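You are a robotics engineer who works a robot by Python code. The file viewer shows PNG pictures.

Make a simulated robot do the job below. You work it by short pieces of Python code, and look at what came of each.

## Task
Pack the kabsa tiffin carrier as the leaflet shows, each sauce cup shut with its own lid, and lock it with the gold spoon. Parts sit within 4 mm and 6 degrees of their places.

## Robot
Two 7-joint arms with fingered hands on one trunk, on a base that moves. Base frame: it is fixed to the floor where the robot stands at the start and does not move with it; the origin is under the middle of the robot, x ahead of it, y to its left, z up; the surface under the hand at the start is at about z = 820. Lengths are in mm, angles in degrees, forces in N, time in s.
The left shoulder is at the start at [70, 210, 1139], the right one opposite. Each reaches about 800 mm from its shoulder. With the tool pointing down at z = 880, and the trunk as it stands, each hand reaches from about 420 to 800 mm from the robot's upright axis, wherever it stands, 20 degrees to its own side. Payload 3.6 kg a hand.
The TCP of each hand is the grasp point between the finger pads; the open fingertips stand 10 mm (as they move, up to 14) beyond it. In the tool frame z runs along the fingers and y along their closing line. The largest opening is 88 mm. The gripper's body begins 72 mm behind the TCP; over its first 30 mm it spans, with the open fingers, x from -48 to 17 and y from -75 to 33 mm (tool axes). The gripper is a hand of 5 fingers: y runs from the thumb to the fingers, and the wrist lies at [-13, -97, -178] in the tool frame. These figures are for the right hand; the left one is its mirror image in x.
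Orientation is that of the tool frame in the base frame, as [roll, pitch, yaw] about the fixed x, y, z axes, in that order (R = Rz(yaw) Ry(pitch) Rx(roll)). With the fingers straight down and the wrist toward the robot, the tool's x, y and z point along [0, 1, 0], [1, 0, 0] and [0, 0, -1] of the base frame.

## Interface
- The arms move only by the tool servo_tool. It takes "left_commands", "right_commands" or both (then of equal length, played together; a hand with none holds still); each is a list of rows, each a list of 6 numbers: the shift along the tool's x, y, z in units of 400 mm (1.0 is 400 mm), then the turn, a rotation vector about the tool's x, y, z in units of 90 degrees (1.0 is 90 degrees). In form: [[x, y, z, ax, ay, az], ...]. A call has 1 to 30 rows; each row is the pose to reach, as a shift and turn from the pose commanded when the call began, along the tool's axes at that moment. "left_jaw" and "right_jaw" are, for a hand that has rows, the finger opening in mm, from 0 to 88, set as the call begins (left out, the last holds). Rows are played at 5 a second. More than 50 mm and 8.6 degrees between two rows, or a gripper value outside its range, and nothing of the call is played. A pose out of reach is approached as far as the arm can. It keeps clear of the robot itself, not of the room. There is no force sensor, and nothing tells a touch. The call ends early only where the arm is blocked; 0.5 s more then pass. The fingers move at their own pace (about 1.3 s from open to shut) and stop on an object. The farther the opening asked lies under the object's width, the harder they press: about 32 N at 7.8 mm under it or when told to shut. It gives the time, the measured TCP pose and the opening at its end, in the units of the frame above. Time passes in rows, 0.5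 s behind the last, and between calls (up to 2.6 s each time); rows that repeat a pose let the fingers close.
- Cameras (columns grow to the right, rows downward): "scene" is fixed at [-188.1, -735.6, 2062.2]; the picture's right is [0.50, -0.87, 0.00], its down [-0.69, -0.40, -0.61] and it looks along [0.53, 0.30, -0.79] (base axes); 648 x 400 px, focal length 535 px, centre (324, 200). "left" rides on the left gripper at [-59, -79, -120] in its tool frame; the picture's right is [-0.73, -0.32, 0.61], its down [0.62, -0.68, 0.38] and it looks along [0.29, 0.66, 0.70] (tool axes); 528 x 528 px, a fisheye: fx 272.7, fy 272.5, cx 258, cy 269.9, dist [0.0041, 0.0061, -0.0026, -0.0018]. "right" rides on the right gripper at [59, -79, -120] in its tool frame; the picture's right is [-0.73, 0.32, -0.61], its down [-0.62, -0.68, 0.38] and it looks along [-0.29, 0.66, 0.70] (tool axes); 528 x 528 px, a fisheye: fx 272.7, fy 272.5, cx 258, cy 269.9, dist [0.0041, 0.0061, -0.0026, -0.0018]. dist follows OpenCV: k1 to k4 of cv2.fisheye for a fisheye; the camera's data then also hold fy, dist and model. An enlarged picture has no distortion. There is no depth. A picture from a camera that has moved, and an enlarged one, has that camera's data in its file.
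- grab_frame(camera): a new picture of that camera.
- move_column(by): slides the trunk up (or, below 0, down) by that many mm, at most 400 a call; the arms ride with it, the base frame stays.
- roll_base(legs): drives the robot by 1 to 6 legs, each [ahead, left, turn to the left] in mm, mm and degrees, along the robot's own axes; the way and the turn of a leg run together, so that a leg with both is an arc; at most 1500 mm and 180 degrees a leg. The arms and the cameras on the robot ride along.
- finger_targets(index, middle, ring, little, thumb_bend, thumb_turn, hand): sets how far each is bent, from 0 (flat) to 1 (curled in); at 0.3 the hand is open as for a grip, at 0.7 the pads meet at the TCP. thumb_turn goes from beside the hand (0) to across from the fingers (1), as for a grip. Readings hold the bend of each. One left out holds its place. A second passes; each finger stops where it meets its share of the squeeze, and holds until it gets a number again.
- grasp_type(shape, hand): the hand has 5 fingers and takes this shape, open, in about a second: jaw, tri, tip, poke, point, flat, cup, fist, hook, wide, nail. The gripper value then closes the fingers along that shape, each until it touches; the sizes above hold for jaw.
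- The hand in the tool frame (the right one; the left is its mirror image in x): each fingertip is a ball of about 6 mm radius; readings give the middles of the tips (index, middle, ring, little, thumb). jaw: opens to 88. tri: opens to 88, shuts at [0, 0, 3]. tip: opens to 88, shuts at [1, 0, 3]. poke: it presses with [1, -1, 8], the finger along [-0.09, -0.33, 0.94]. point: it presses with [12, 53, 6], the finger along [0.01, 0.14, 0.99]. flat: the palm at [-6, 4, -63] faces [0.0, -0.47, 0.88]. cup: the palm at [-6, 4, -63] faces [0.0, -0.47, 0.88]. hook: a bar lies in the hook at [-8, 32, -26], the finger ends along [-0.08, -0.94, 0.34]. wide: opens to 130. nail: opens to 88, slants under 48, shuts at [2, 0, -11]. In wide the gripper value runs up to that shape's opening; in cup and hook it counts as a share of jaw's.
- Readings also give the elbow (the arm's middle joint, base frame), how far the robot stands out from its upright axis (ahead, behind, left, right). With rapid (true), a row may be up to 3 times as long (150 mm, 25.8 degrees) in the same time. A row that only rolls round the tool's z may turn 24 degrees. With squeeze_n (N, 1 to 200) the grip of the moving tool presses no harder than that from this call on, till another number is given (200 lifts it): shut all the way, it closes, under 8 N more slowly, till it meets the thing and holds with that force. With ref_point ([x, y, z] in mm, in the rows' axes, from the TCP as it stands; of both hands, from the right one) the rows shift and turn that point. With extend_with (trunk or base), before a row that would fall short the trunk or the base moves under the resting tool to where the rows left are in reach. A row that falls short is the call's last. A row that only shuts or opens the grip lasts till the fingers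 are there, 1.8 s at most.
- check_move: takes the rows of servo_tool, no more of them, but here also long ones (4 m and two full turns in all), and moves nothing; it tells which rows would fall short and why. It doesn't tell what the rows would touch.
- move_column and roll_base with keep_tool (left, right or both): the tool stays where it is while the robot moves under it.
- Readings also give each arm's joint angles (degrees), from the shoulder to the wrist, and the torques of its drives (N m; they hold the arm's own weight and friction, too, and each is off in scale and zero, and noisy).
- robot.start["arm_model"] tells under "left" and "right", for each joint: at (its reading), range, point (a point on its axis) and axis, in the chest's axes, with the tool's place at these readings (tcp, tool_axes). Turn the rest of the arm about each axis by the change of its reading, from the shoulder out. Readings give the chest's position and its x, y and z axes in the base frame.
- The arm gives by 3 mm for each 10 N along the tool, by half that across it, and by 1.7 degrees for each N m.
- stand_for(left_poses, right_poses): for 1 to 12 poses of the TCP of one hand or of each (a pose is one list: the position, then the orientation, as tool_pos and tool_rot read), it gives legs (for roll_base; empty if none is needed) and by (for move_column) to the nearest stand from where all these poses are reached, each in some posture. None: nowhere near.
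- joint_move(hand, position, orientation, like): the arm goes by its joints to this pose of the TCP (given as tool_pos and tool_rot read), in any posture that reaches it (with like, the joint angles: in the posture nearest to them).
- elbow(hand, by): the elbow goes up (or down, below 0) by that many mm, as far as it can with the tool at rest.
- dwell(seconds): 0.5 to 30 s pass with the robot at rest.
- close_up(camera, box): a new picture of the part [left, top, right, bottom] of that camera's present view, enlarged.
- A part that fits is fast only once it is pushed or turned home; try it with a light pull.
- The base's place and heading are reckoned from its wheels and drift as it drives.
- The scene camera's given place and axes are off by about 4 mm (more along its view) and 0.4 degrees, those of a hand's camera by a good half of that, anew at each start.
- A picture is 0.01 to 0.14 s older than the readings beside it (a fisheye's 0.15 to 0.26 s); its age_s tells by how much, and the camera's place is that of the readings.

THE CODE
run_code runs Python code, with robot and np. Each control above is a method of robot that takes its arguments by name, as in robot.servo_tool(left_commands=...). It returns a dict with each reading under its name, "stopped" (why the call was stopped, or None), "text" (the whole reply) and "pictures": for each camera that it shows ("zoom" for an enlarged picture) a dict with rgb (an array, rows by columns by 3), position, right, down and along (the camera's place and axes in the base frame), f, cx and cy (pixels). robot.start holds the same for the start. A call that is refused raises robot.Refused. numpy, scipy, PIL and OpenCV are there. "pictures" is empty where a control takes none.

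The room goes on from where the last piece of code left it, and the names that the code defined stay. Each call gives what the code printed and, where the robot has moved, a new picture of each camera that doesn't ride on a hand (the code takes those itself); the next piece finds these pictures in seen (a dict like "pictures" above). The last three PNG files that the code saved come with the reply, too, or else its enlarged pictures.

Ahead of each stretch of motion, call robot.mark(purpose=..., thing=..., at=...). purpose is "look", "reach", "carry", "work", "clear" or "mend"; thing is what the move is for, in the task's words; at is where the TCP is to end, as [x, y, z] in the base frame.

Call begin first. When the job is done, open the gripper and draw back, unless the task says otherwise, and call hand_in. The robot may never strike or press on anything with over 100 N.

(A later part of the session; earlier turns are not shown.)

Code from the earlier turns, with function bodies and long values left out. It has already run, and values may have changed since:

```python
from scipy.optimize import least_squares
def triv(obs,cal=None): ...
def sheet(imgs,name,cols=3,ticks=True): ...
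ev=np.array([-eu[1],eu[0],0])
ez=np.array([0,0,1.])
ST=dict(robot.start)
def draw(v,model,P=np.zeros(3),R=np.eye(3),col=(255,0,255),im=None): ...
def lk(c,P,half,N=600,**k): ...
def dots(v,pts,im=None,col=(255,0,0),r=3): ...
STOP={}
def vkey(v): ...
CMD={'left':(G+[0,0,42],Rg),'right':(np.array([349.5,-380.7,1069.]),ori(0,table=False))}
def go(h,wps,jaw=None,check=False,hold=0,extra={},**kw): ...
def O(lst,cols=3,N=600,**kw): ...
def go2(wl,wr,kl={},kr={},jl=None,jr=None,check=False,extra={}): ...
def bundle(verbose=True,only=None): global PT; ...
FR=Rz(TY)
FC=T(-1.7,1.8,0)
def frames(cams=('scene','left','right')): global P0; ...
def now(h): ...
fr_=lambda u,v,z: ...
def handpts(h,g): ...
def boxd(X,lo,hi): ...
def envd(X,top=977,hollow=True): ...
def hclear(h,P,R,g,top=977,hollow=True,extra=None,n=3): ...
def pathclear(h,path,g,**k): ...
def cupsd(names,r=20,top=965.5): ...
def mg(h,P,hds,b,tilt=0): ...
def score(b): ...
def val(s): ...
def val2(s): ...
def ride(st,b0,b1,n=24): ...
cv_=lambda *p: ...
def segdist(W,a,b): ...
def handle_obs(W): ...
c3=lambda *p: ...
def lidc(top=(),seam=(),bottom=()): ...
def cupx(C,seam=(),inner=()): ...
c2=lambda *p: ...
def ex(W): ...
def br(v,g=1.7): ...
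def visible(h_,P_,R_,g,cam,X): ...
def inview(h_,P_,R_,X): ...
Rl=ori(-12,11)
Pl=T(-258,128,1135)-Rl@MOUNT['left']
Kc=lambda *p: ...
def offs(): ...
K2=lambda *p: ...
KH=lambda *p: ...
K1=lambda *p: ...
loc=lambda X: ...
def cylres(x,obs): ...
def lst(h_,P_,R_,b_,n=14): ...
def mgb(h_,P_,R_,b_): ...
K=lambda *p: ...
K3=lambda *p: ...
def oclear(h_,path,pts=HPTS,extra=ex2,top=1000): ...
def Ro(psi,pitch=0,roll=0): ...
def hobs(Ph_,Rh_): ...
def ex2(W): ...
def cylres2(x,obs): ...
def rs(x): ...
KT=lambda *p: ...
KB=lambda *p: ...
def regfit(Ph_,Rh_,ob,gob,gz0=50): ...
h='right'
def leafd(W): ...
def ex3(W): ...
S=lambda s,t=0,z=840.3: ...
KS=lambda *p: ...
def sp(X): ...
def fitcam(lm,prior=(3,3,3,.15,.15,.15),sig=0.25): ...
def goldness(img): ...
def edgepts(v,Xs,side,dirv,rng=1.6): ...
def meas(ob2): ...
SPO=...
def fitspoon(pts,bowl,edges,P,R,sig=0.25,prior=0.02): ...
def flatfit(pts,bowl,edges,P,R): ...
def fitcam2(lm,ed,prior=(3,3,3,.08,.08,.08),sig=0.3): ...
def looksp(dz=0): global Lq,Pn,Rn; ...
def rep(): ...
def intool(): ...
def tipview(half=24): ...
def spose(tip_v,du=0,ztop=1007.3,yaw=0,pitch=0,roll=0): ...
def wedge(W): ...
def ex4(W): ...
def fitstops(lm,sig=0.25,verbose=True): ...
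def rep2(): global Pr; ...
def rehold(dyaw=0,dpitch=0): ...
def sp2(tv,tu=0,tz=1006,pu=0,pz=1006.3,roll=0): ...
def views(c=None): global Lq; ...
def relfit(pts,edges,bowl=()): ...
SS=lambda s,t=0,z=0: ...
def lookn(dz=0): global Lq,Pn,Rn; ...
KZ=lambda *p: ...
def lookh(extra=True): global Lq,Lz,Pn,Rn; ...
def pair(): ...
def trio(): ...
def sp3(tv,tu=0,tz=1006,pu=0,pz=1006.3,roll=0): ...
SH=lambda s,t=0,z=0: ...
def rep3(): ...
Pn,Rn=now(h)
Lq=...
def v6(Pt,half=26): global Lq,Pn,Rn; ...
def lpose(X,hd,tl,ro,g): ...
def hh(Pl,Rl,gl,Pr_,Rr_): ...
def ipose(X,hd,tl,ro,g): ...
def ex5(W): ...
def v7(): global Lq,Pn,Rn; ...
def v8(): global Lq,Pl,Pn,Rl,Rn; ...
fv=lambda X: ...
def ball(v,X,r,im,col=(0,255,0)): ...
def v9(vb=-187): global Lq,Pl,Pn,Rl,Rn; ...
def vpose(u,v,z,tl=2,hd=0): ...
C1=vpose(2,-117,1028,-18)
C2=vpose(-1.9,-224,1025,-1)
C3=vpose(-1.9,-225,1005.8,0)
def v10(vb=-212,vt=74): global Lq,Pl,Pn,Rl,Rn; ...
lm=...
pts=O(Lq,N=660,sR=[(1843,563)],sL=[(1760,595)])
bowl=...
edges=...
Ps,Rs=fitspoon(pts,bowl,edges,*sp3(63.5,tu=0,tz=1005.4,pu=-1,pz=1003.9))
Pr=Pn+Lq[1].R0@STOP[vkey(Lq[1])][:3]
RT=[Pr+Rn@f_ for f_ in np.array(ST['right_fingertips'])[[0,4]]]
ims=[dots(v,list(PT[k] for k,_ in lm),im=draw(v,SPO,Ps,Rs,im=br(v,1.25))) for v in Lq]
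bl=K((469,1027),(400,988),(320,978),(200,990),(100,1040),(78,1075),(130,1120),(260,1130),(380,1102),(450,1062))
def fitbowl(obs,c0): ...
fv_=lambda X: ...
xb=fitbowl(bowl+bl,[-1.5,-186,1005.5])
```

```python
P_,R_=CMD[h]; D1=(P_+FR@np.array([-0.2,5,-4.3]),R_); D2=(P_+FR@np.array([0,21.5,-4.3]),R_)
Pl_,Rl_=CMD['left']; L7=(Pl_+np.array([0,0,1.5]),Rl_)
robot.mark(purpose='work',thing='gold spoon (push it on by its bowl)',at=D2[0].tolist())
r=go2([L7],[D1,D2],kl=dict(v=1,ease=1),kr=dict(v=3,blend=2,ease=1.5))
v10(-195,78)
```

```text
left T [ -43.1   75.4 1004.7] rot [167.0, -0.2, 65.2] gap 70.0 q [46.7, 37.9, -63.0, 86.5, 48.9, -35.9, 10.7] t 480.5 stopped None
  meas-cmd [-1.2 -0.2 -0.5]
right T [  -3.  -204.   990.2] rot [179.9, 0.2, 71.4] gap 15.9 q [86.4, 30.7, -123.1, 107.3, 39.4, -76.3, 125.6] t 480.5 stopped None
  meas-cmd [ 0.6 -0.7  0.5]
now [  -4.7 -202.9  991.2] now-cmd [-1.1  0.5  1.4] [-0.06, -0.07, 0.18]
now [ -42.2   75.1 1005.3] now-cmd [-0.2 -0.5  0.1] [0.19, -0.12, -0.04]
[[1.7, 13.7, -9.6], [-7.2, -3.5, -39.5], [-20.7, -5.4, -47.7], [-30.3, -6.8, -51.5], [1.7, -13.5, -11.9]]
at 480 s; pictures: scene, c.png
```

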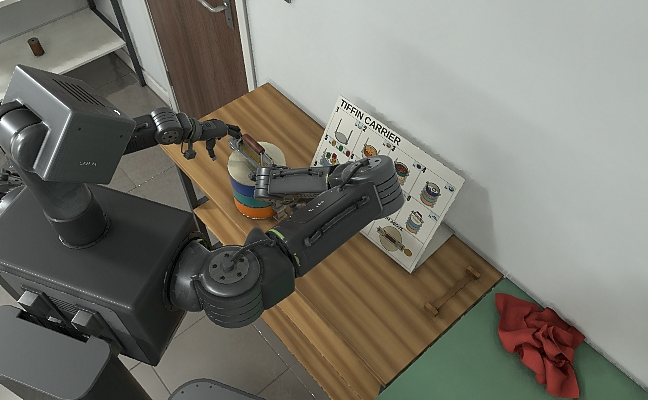

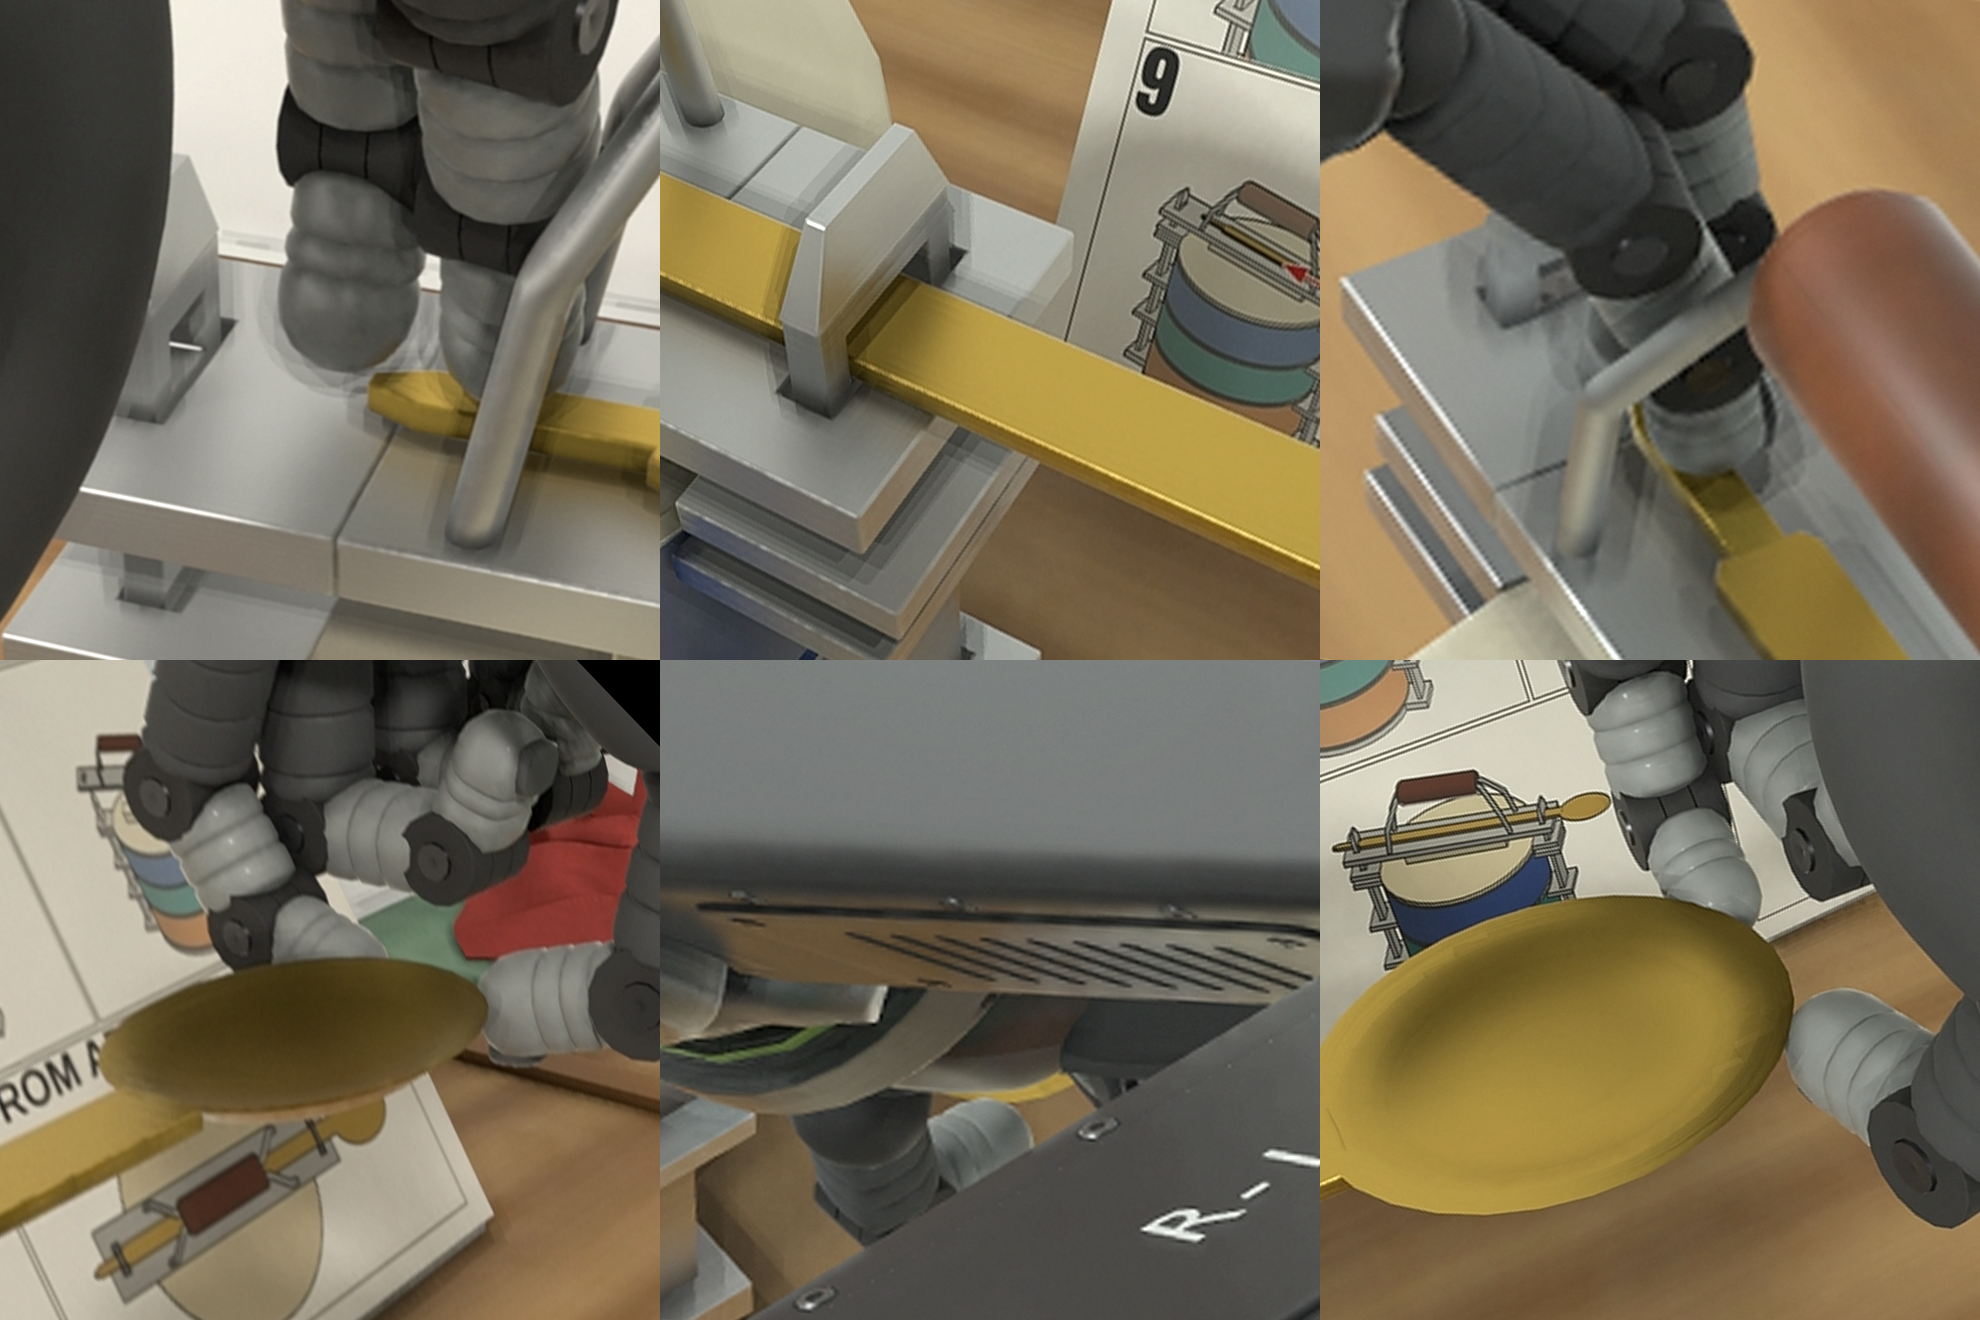

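```python
lm=O(Lq,N=660,wt_ni=[(808,219)],wt_no=[(825,229)],wt_fi=[(896,124)],wt_fo=[(914,132)],wb_no=[(818,333)],wb_ni=[(783,319)],wb_fo=[(950,188)],hwn=[(859,518)],hwf=[(1073,232)],s_wno=[(833,418)],s_wfo=[(967,251)],
  nt_fi=[(188,153)],s_nni=[(164,423),(1505,329)],s_nfi=[(238,320)],hnn=[(1341,278)])
fitstops(lm)
pts=O(Lq,N=660,sR=[(1812,537)],sL=[(1718,563)],bR=[(1797,536)],bL=[(1731,557)],tipR=[(378,374)],tipL=[(369,388)])
edges=[((-5.8,-0.1),o) for o in K((660,175),(798,232),(905,276),(1319,447))]+[((5.8,-2.4),o) for o in K((660,291),(778,341),(865,381),(1319,582))]+[((-2.85,-0.1),o) for o in K((640,406))]+[((2.85,-2.4),o) for o in K((640,472),(530,451),(460,437))]
Ps,Rs=fitspoon(pts,[],edges,*sp3(72.5,tu=0,tz=1005.4,pu=-1,pz=1003.9)); rep3(); print('bowl end',fv(Ps+Rs@[-54,0,0]))
PT.update(en_ni_t=fr_(-3.85,89.8,1009.1),en_fi_t=fr_(3.85,89.8,1009.1),en_ni_b=fr_(-3.85,89.8,1003),en_fi_b=fr_(3.85,89.8,1003))
EYE=[np.array([PT[k] for k in('en_ni_t','en_fi_t','en_fi_b','en_ni_b','en_ni_t')]),np.array([fr_(0,40,1002.7),fr_(0,89.8,1002.7)])]
Lz=[lk('left',fr_(0,80,1007),17,900),lk('scene',fr_(0,72,1008),30,900)]
sheet([draw(v,EYE,im=draw(v,SPO,Ps,Rs,im=br(v,1.35)),col=(0,255,0)) for v in Lz],'c.png')
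```

```text
[('left', [1.04, -0.53, 0.51, 0.01, 0.03, 0.01]), ('right', [2.16, 1.28, 2.68, -0.04, 0.05, 0.0]), ('scene', [-0.02, -0.21, -0.03, 0.0, -0.0, 0.0])] 
 res [-0.0, 0.1, 0.3, -0.1, -0.1, 0.2, 0.0, 0.1, 0.2, 0.1, -0.0, -0.2, -0.2, -0.4, -0.1, -0.0, 0.1, 0.0, 0.0, -0.0, 0.0, 0.3, 0.1, 0.1, -0.1, -0.1, 0.0, 0.1, -0.0, 0.0, -0.0, -0.1]
neck [  -4.9 -149.7 1009. ] tip [  -2.7   74.5 1006. ] roll,pitch,yaw [ 4.1  0.8 89.4] sd [1.5 0.6 2.3 0.5 1.7 0.5] 
 res [-0.6, -0.1, 0.5, -0.0, -0.6, 0.5, 0.7, 0.1, -0.2, 0.1, -0.0, -0.2, 0.3, 0.2, 0.1, -0.1, 0.2, -0.1, -0.0, -0.4, -0.3, 0.2, 0.1, -0.0]
tip [-1.1, 72.7, 1004.7] shoulder [-1.4, 48.0, 1005.1] pinch [-2.8, -101.0, 1007.1] rpy [ 4.1  0.8 -0.6]
bowl end [  -3.8 -205.5 1009.8]
at 480 s; pictures: c.png
```

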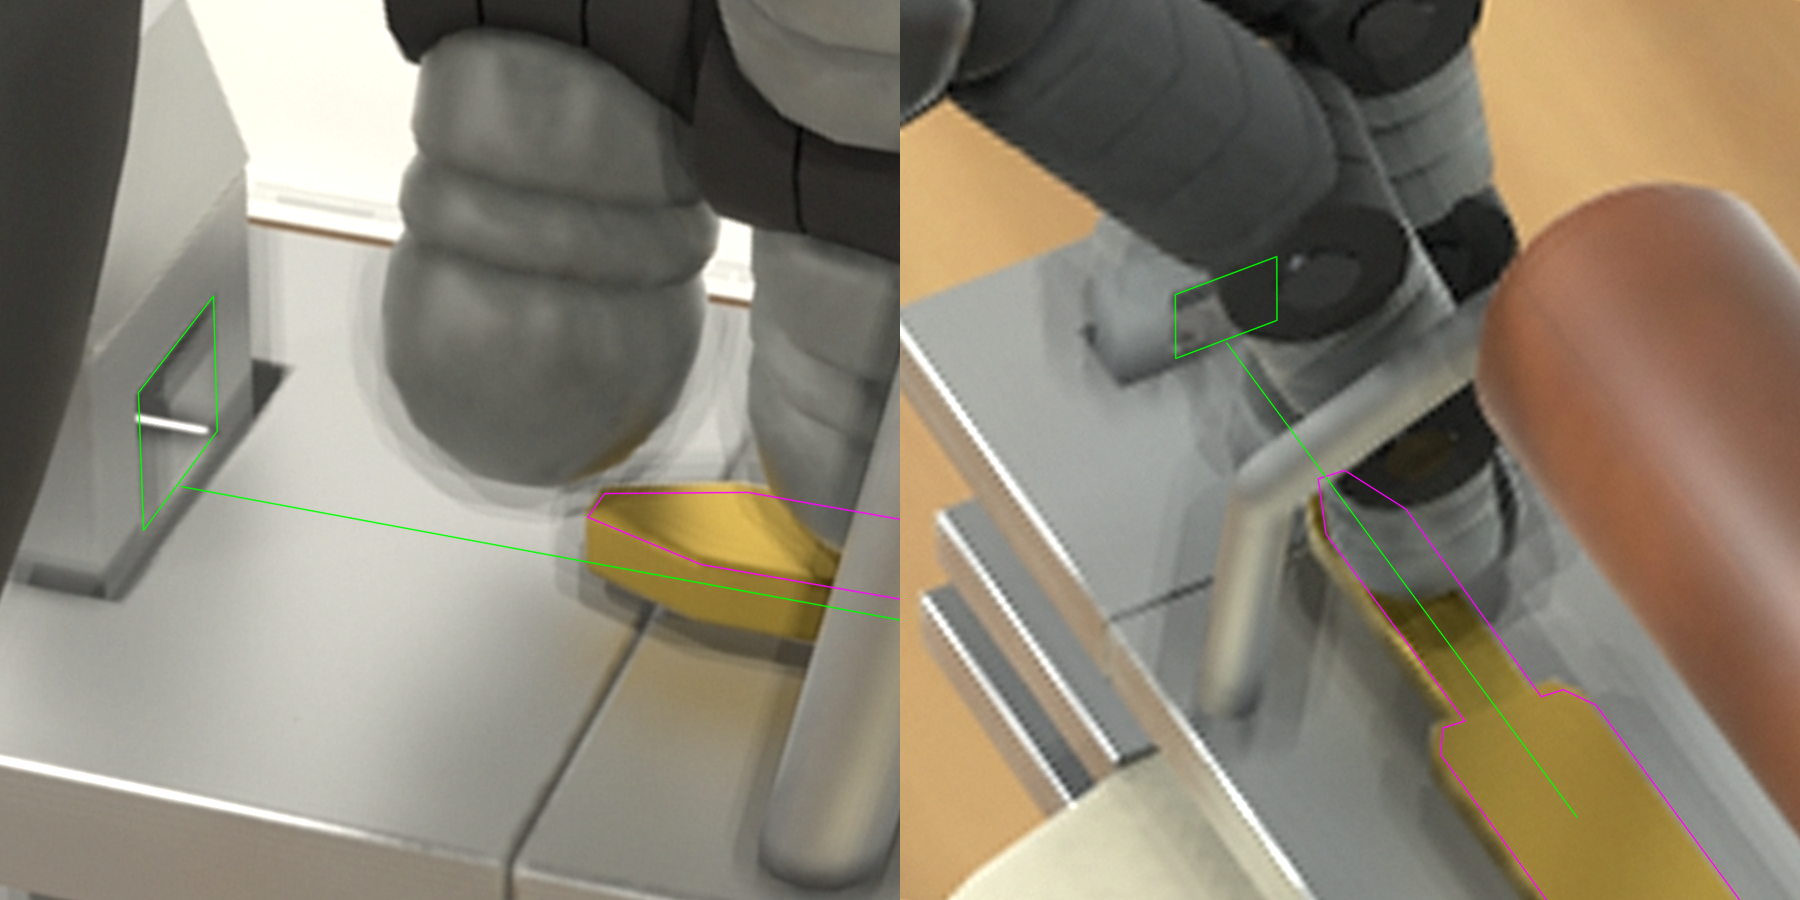

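```python
P_,R_=CMD[h]; D3=(P_+FR@np.array([0,14,0]),R_)
robot.mark(purpose='work',thing='gold spoon (push its tip to the narrow post)',at=D3[0].tolist())
r=go(h,[D3],v=2.8,ease=1.5)
def v11(vb):
    global Lq,Pn,Rn,Pl,Rl
    frames(); Pn,Rn=now(h); Pl,Rl=now('left'); Pt=fr_(0,-100,1008); print(ST['right_fingertips'])
    Lq=[lk('left',fr_(0,82,1008),20,660),lk('right',Pt,30,660),lk('scene',fr_(0,76,1010),32,660),lk('left',fr_(0,vb+10,1008),40,660),lk('left',fr_(0,-95,1008),36,660),lk('right',fr_(0,vb+8,1005),38,660)]
    sheet([br(v,1.2) for v in Lq],'c.png')
v11(-182)
```

```text
right T [  -2.6 -189.   989.2] rot [179.9, 0.2, 71.4] gap 15.9 q [86.5, 27.9, -123.1, 104.8, 40.9, -76.0, 125.7] t 482.1 stopped None
  meas-cmd [ 1.   0.4 -0.5] [-0.2, -0.1, 0.04]
now [  -2.8 -189.6  990. ] now-cmd [ 0.7 -0.3  0.2] [-0.21, -0.12, 0.03]
now [ -42.2   75.2 1005.3] now-cmd [-0.3 -0.4  0.1] [0.18, -0.12, -0.03]
[[1.7, 13.7, -9.6], [-7.2, -3.5, -39.5], [-20.7, -5.4, -47.7], [-30.3, -6.8, -51.5], [1.7, -13.5, -11.9]]
at 482 s; pictures: scene, c.png
```

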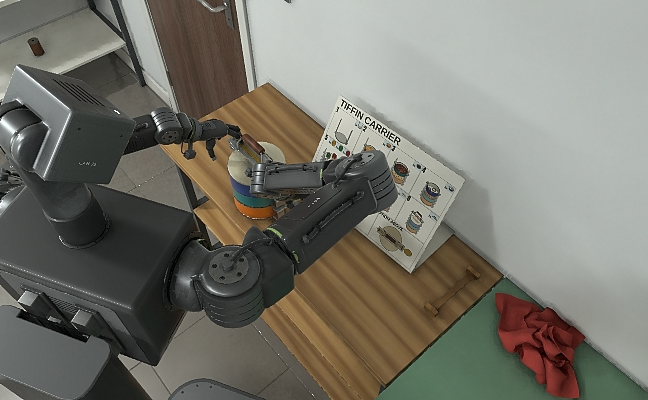

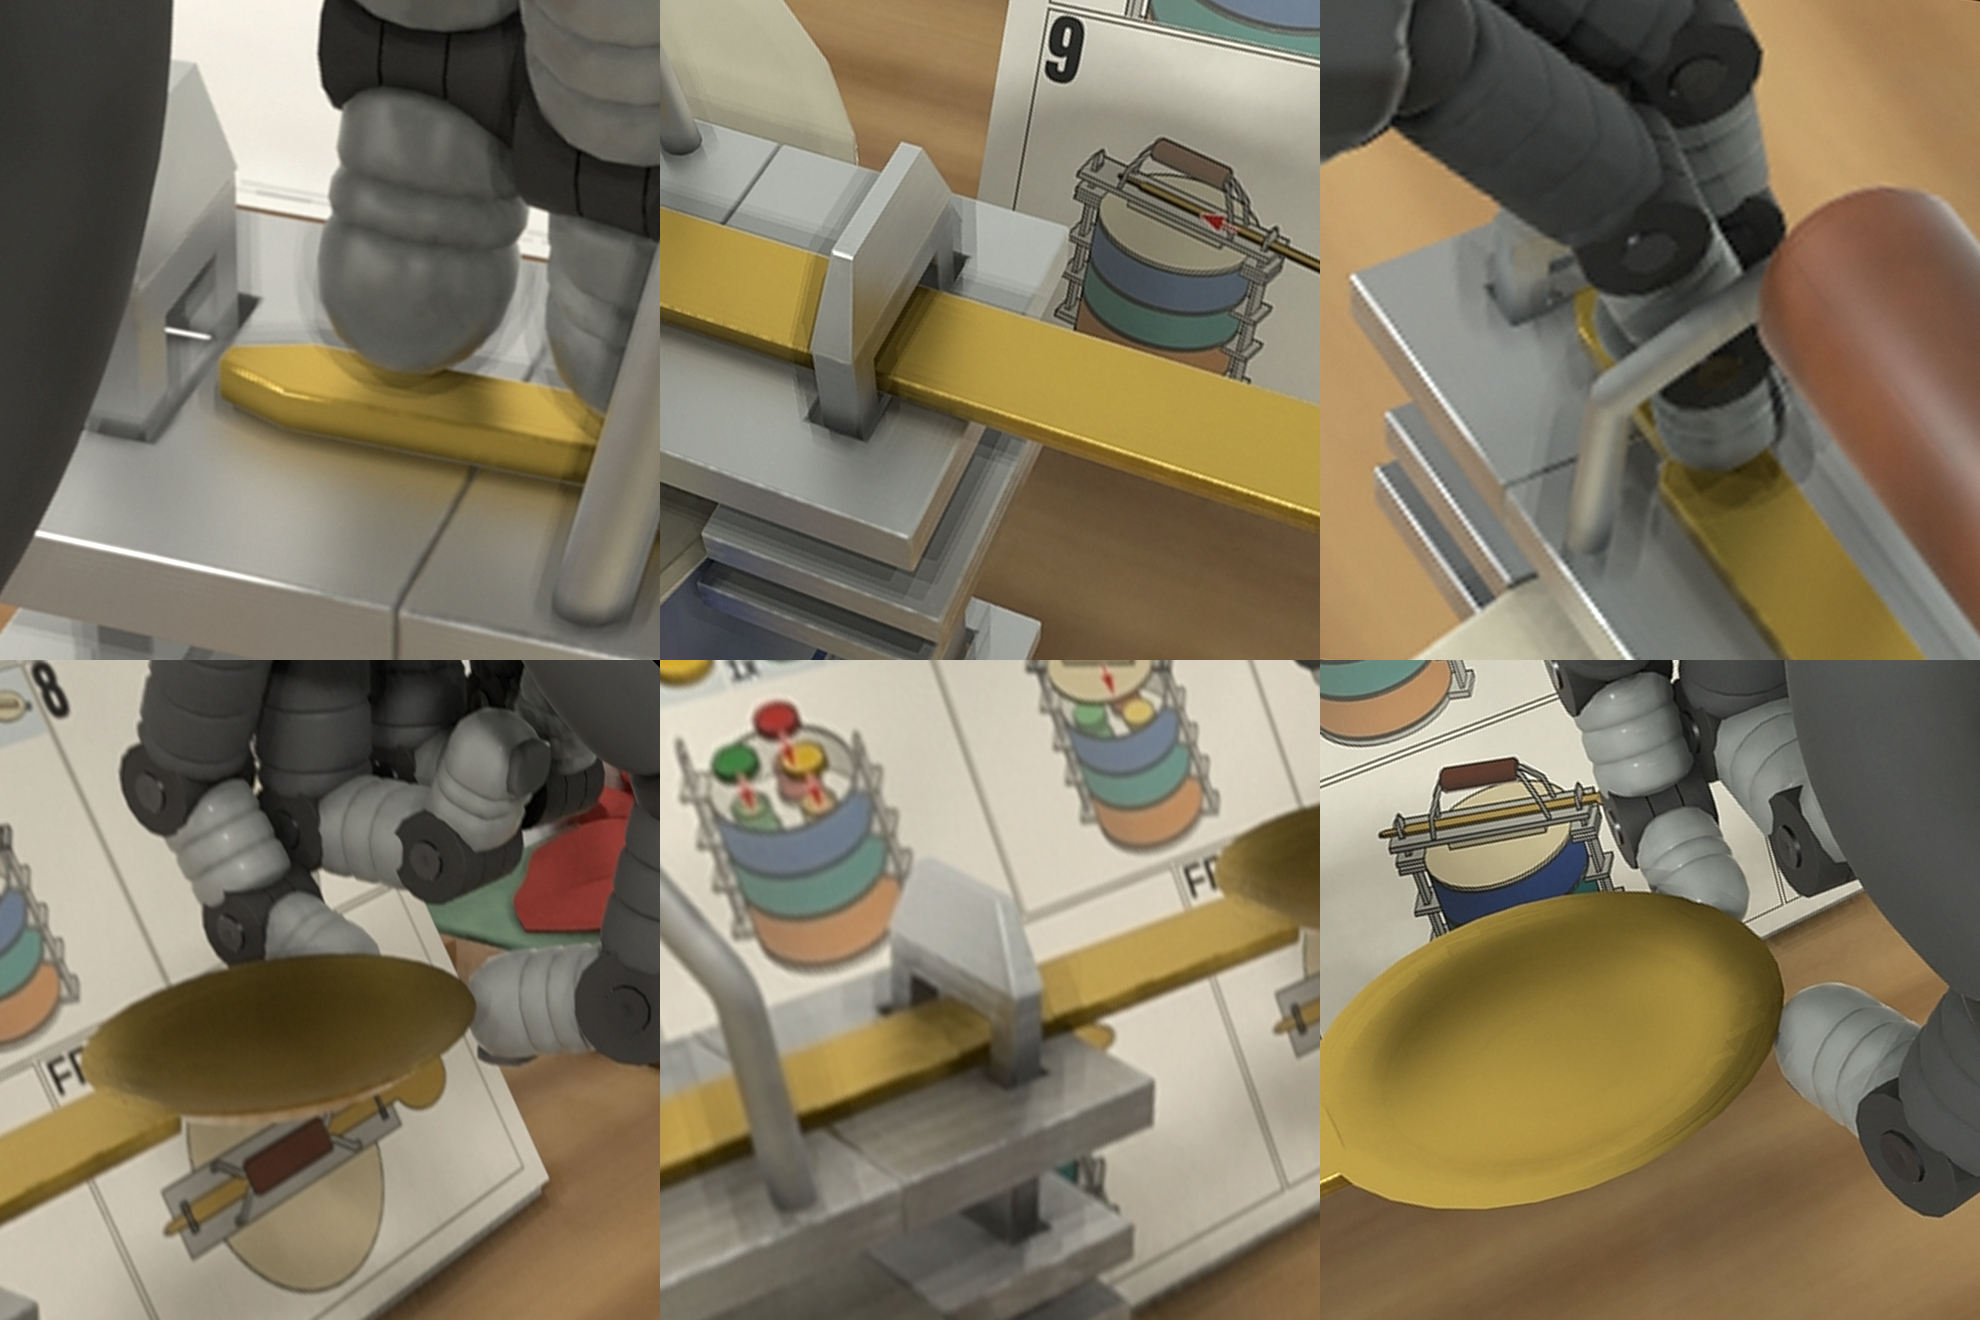

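```python
lm=O(Lq,N=660,nt_fi=[(196,62)],s_nni=[(153,443),(1514,325)],s_nfi=[(262,298)],hnn=[(1351,275)]); fitstops(lm)
for nm,(x,y),z in [('tip near bottom',(221,398),1002.7),('tip near top',(221,367),1005.2),('tip far top',(228,350),1005.2),('near bottom edge',(300,432),1002.7),('near bottom edge',(580,484),1002.7),('far top edge',(330,346),1005.2)]:
    v,a,c=K((x,y))[0]; print(nm,fv(v.onplane(a,c,fr_(0,0,z),ez)))
for nm,(x,y) in [('eye near top',(164,312)),('eye far top',(216,252)),('floor far corner',(213,336)),('near jamb bottom',(166,404))]:
    v,a,c=K((x,y))[0]; print(nm,fv(v.onplane(a,c,fr_(0,89.8,0),ev)))
Lz=[lk('left',fr_(0,87,1006),11,900),lk('scene',fr_(0,85,1008),20,900)]
sheet([draw(v,EYE,im=br(v,1.35),col=(0,255,0)) for v in Lz],'c.png')
```

```text
[('left', [1.02, -0.61, 0.51, 0.01, 0.03, -0.0]), ('scene', [-0.01, -0.07, -0.03, 0.0, -0.0, 0.0])] 
 res [-0.0, 0.1, 0.1, -0.1, 0.1, 0.1, -0.0, 0.1, -0.1, -0.1]
tip near bottom [  -2.1   87.  1002.7]
tip near top [  -2.5   86.8 1005.2]
tip far top [  -0.5   87.2 1005.2]
near bottom edge [  -4.1   81.2 1002.7]
near bottom edge [  -3.8   63.8 1002.7]
far top edge [   2.    81.4 1005.2]
eye near top [  -4.1   89.8 1009.4]
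eye far top [   4.4   89.8 1009. ]
floor far corner [   3.6   89.8 1003.3]
near jamb bottom [  -4.3   89.8 1002.9]
at 482 s; pictures: c.png
```

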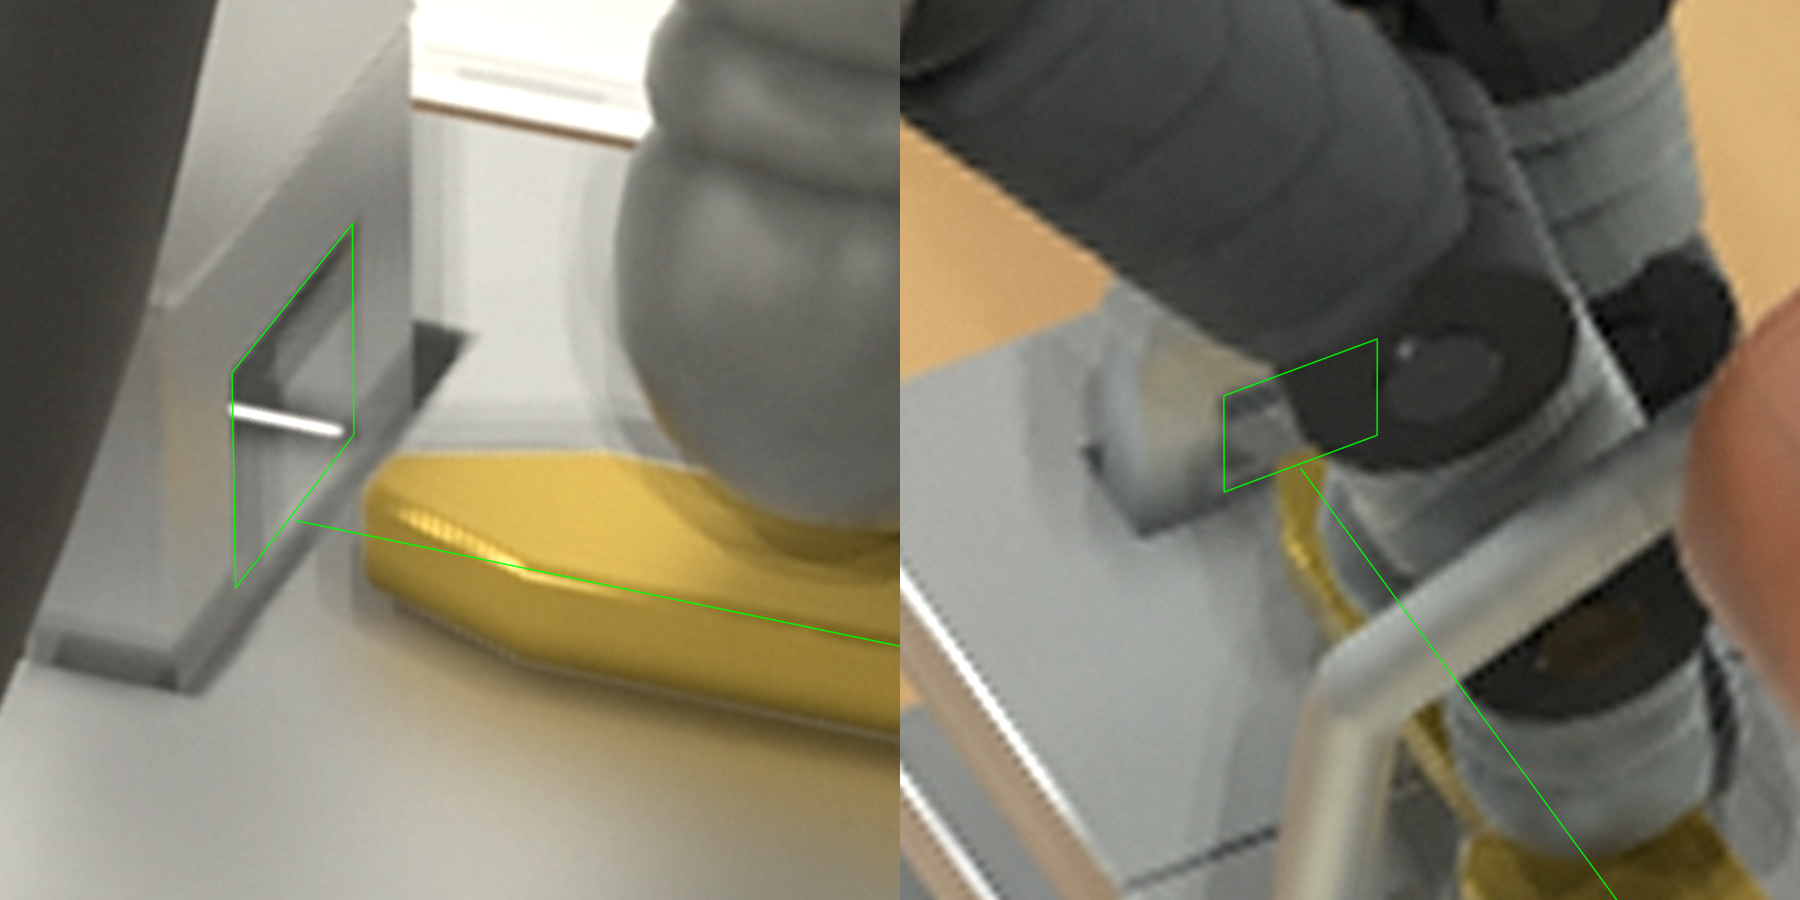

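```python
P_,R_=CMD[h]; D4=(P_+FR@np.array([-0.4,5,-0.7]),R_)
robot.mark(purpose='work',thing='gold spoon tip into the narrow post',at=D4[0].tolist())
r=go(h,[D4],v=1.6,ease=1)
v11(-177)
```

```text
right T [  -3.3 -185.3  989.7] rot [179.9, 0.2, 71.4] gap 15.1 q [86.2, 27.0, -122.6, 103.8, 41.3, -76.0, 125.4] t 483.6 stopped None
  meas-cmd [ 0.7 -1.   0.7] [-0.2, -0.1, 0.04]
now [  -4.1 -183.8  988.8] now-cmd [-0.1  0.6 -0.2] [-0.02, -0.09, 0.12]
now [ -42.1   75.  1005.4] now-cmd [-0.2 -0.6  0.2] [0.19, -0.12, -0.04]
[[1.3, 12.4, -10.4], [-7.2, -3.5, -39.5], [-20.7, -5.4, -47.7], [-30.3, -6.8, -51.5], [2.2, -13.3, -11.0]]
at 484 s; pictures: scene, c.png
```

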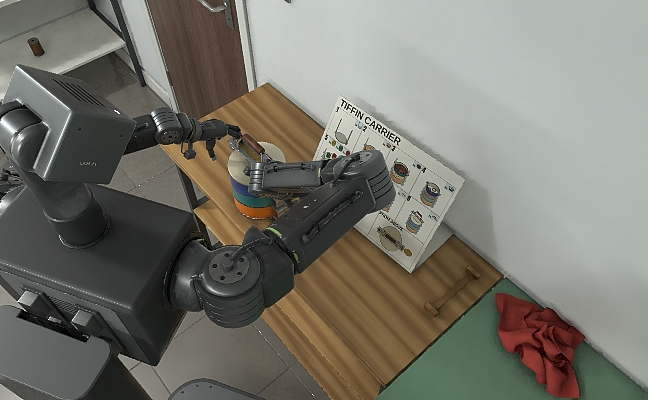

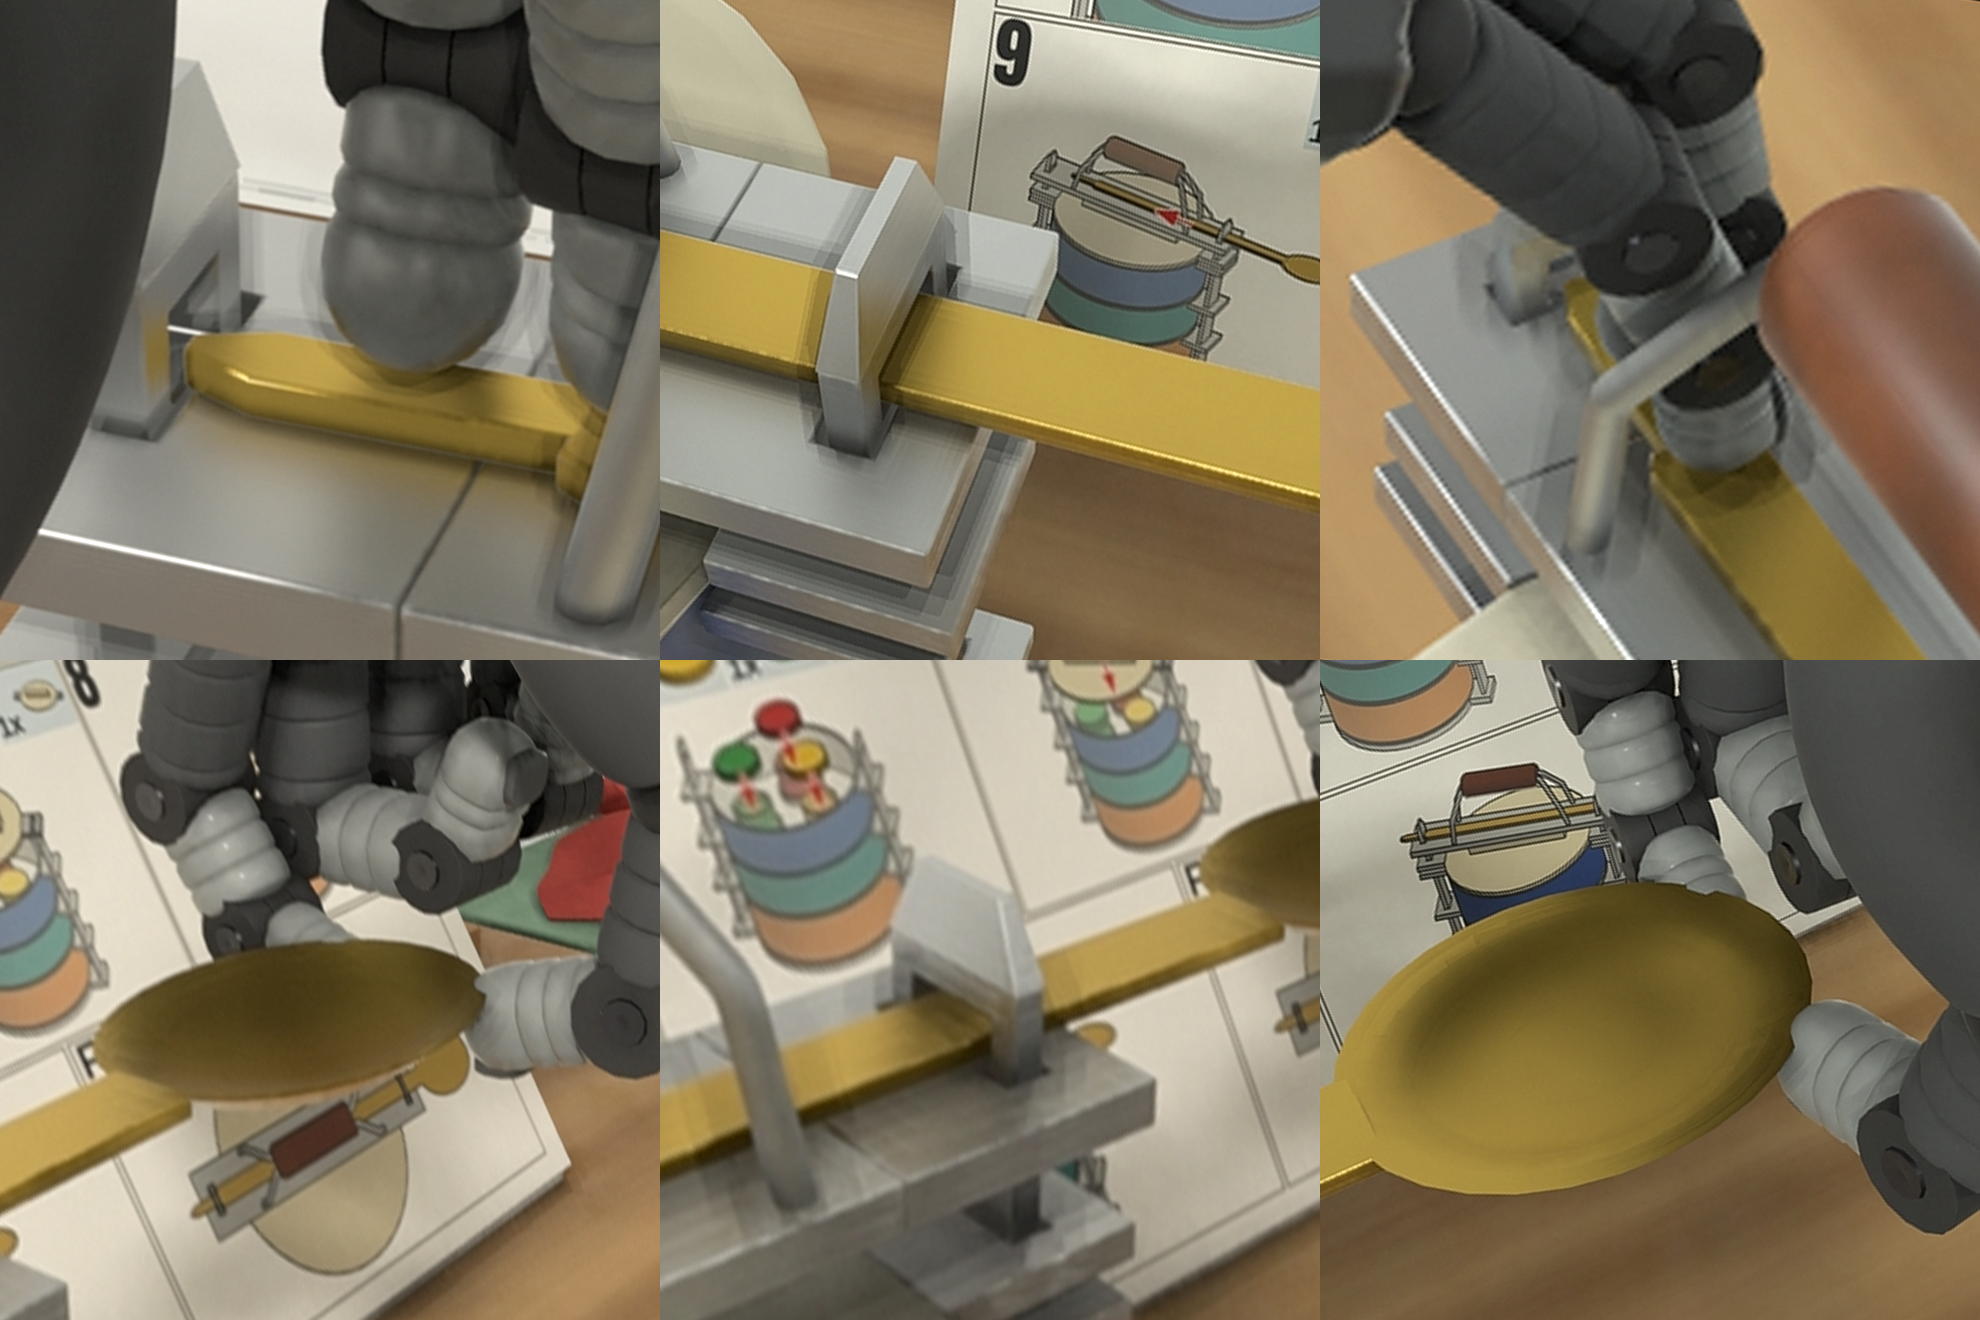

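```python
P_,R_=CMD[h]; E1=(P_+FR@np.array([0,-5,1.5]),R_); E2=(P_+FR@np.array([0,-5,10]),R_); E3=(P_+FR@np.array([0,0.8,11]),R_); E4=(P_+FR@np.array([0,1.0,8.0]),R_)
Pl_,Rl_=CMD['left']; L8=(Pl_+np.array([0,0,1.5]),Rl_)
robot.mark(purpose='work',thing='gold spoon (lift its tip over the sill of the eye)',at=E4[0].tolist())
r=go2([L8],[E1,E2,E3,E4],kl=dict(v=1,ease=1),kr=dict(v=2.5,blend=1.5,ease=1.5))
v11(-177)
```

```text
left T [ -43.1   75.3 1006. ] rot [167.0, -0.2, 65.2] gap 70.1 q [46.8, 37.9, -63.0, 86.6, 48.9, -36.0, 10.7] t 486.2 stopped None
  meas-cmd [-1.1 -0.3 -0.7]
right T [  -4.4 -184.   997.1] rot [179.9, 0.2, 71.4] gap 15.7 q [86.9, 27.7, -121.8, 104.9, 41.9, -76.9, 124.8] t 486.2 stopped None
  meas-cmd [-0.5 -0.7  0.1]
now [  -4.2 -183.9  999. ] now-cmd [-0.3 -0.5  1.9] [-0.0, -0.12, 0.15]
now [ -42.7   75.4 1006.5] now-cmd [-0.7 -0.2 -0.2] [0.28, -0.1, -0.04]
[[1.2, 12.4, -11.6], [-7.2, -3.5, -39.5], [-20.7, -5.4, -47.7], [-30.3, -6.8, -51.5], [2.3, -14.4, -12.3]]
at 486 s; pictures: scene, c.png
```

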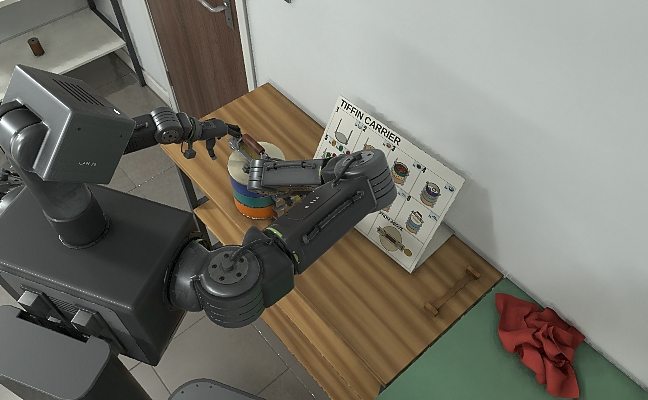

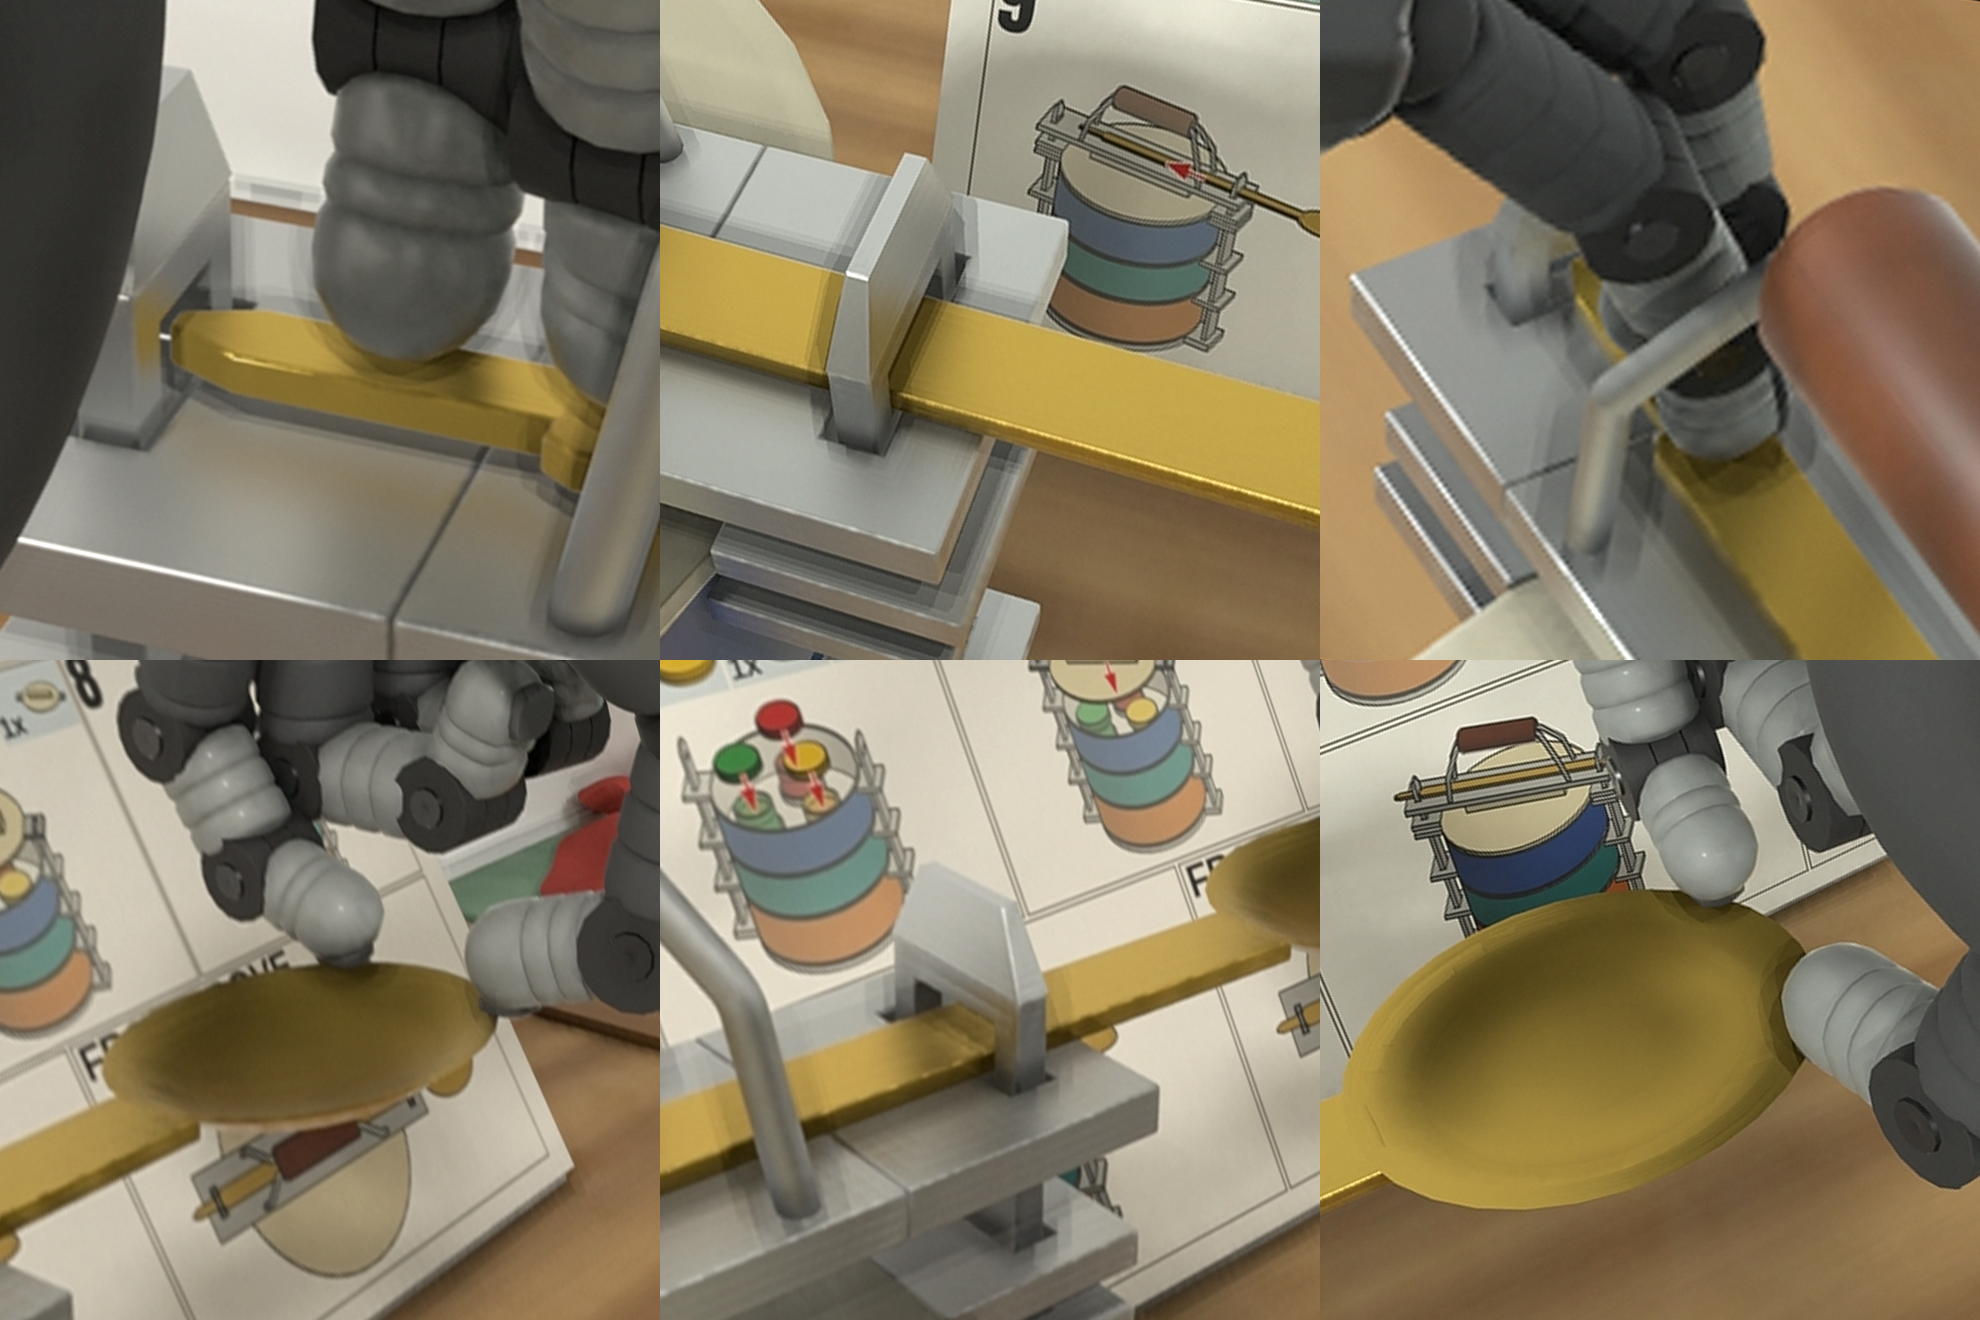

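```python
P_,R_=CMD[h]; E5=(P_+FR@np.array([0,5,0]),R_)
robot.mark(purpose='work',thing='gold spoon tip into the narrow post',at=E5[0].tolist())
r=go(h,[E5],v=1.7,ease=1)
v11(-174)
```

```text
right T [  -2.9 -179.2  999.7] rot [179.9, 0.2, 71.4] gap 13.9 q [86.7, 26.9, -121.3, 103.9, 42.4, -77.0, 124.4] t 487.4 stopped None
  meas-cmd [ 1.1 -0.8  2.7] [-0.2, -0.1, 0.04]
now [  -4.1 -177.7  999.2] now-cmd [-0.2  0.7  2.1] [-0.13, -0.17, 0.08]
now [ -42.6   76.  1007.9] now-cmd [-0.7  0.4  1.2] [0.33, -0.21, -0.05]
[[2.5, 12.9, -9.4], [-7.2, -3.5, -39.5], [-20.7, -5.4, -47.7], [-30.3, -6.8, -51.5], [1.6, -13.7, -10.3]]
at 487 s; pictures: scene, c.png
```

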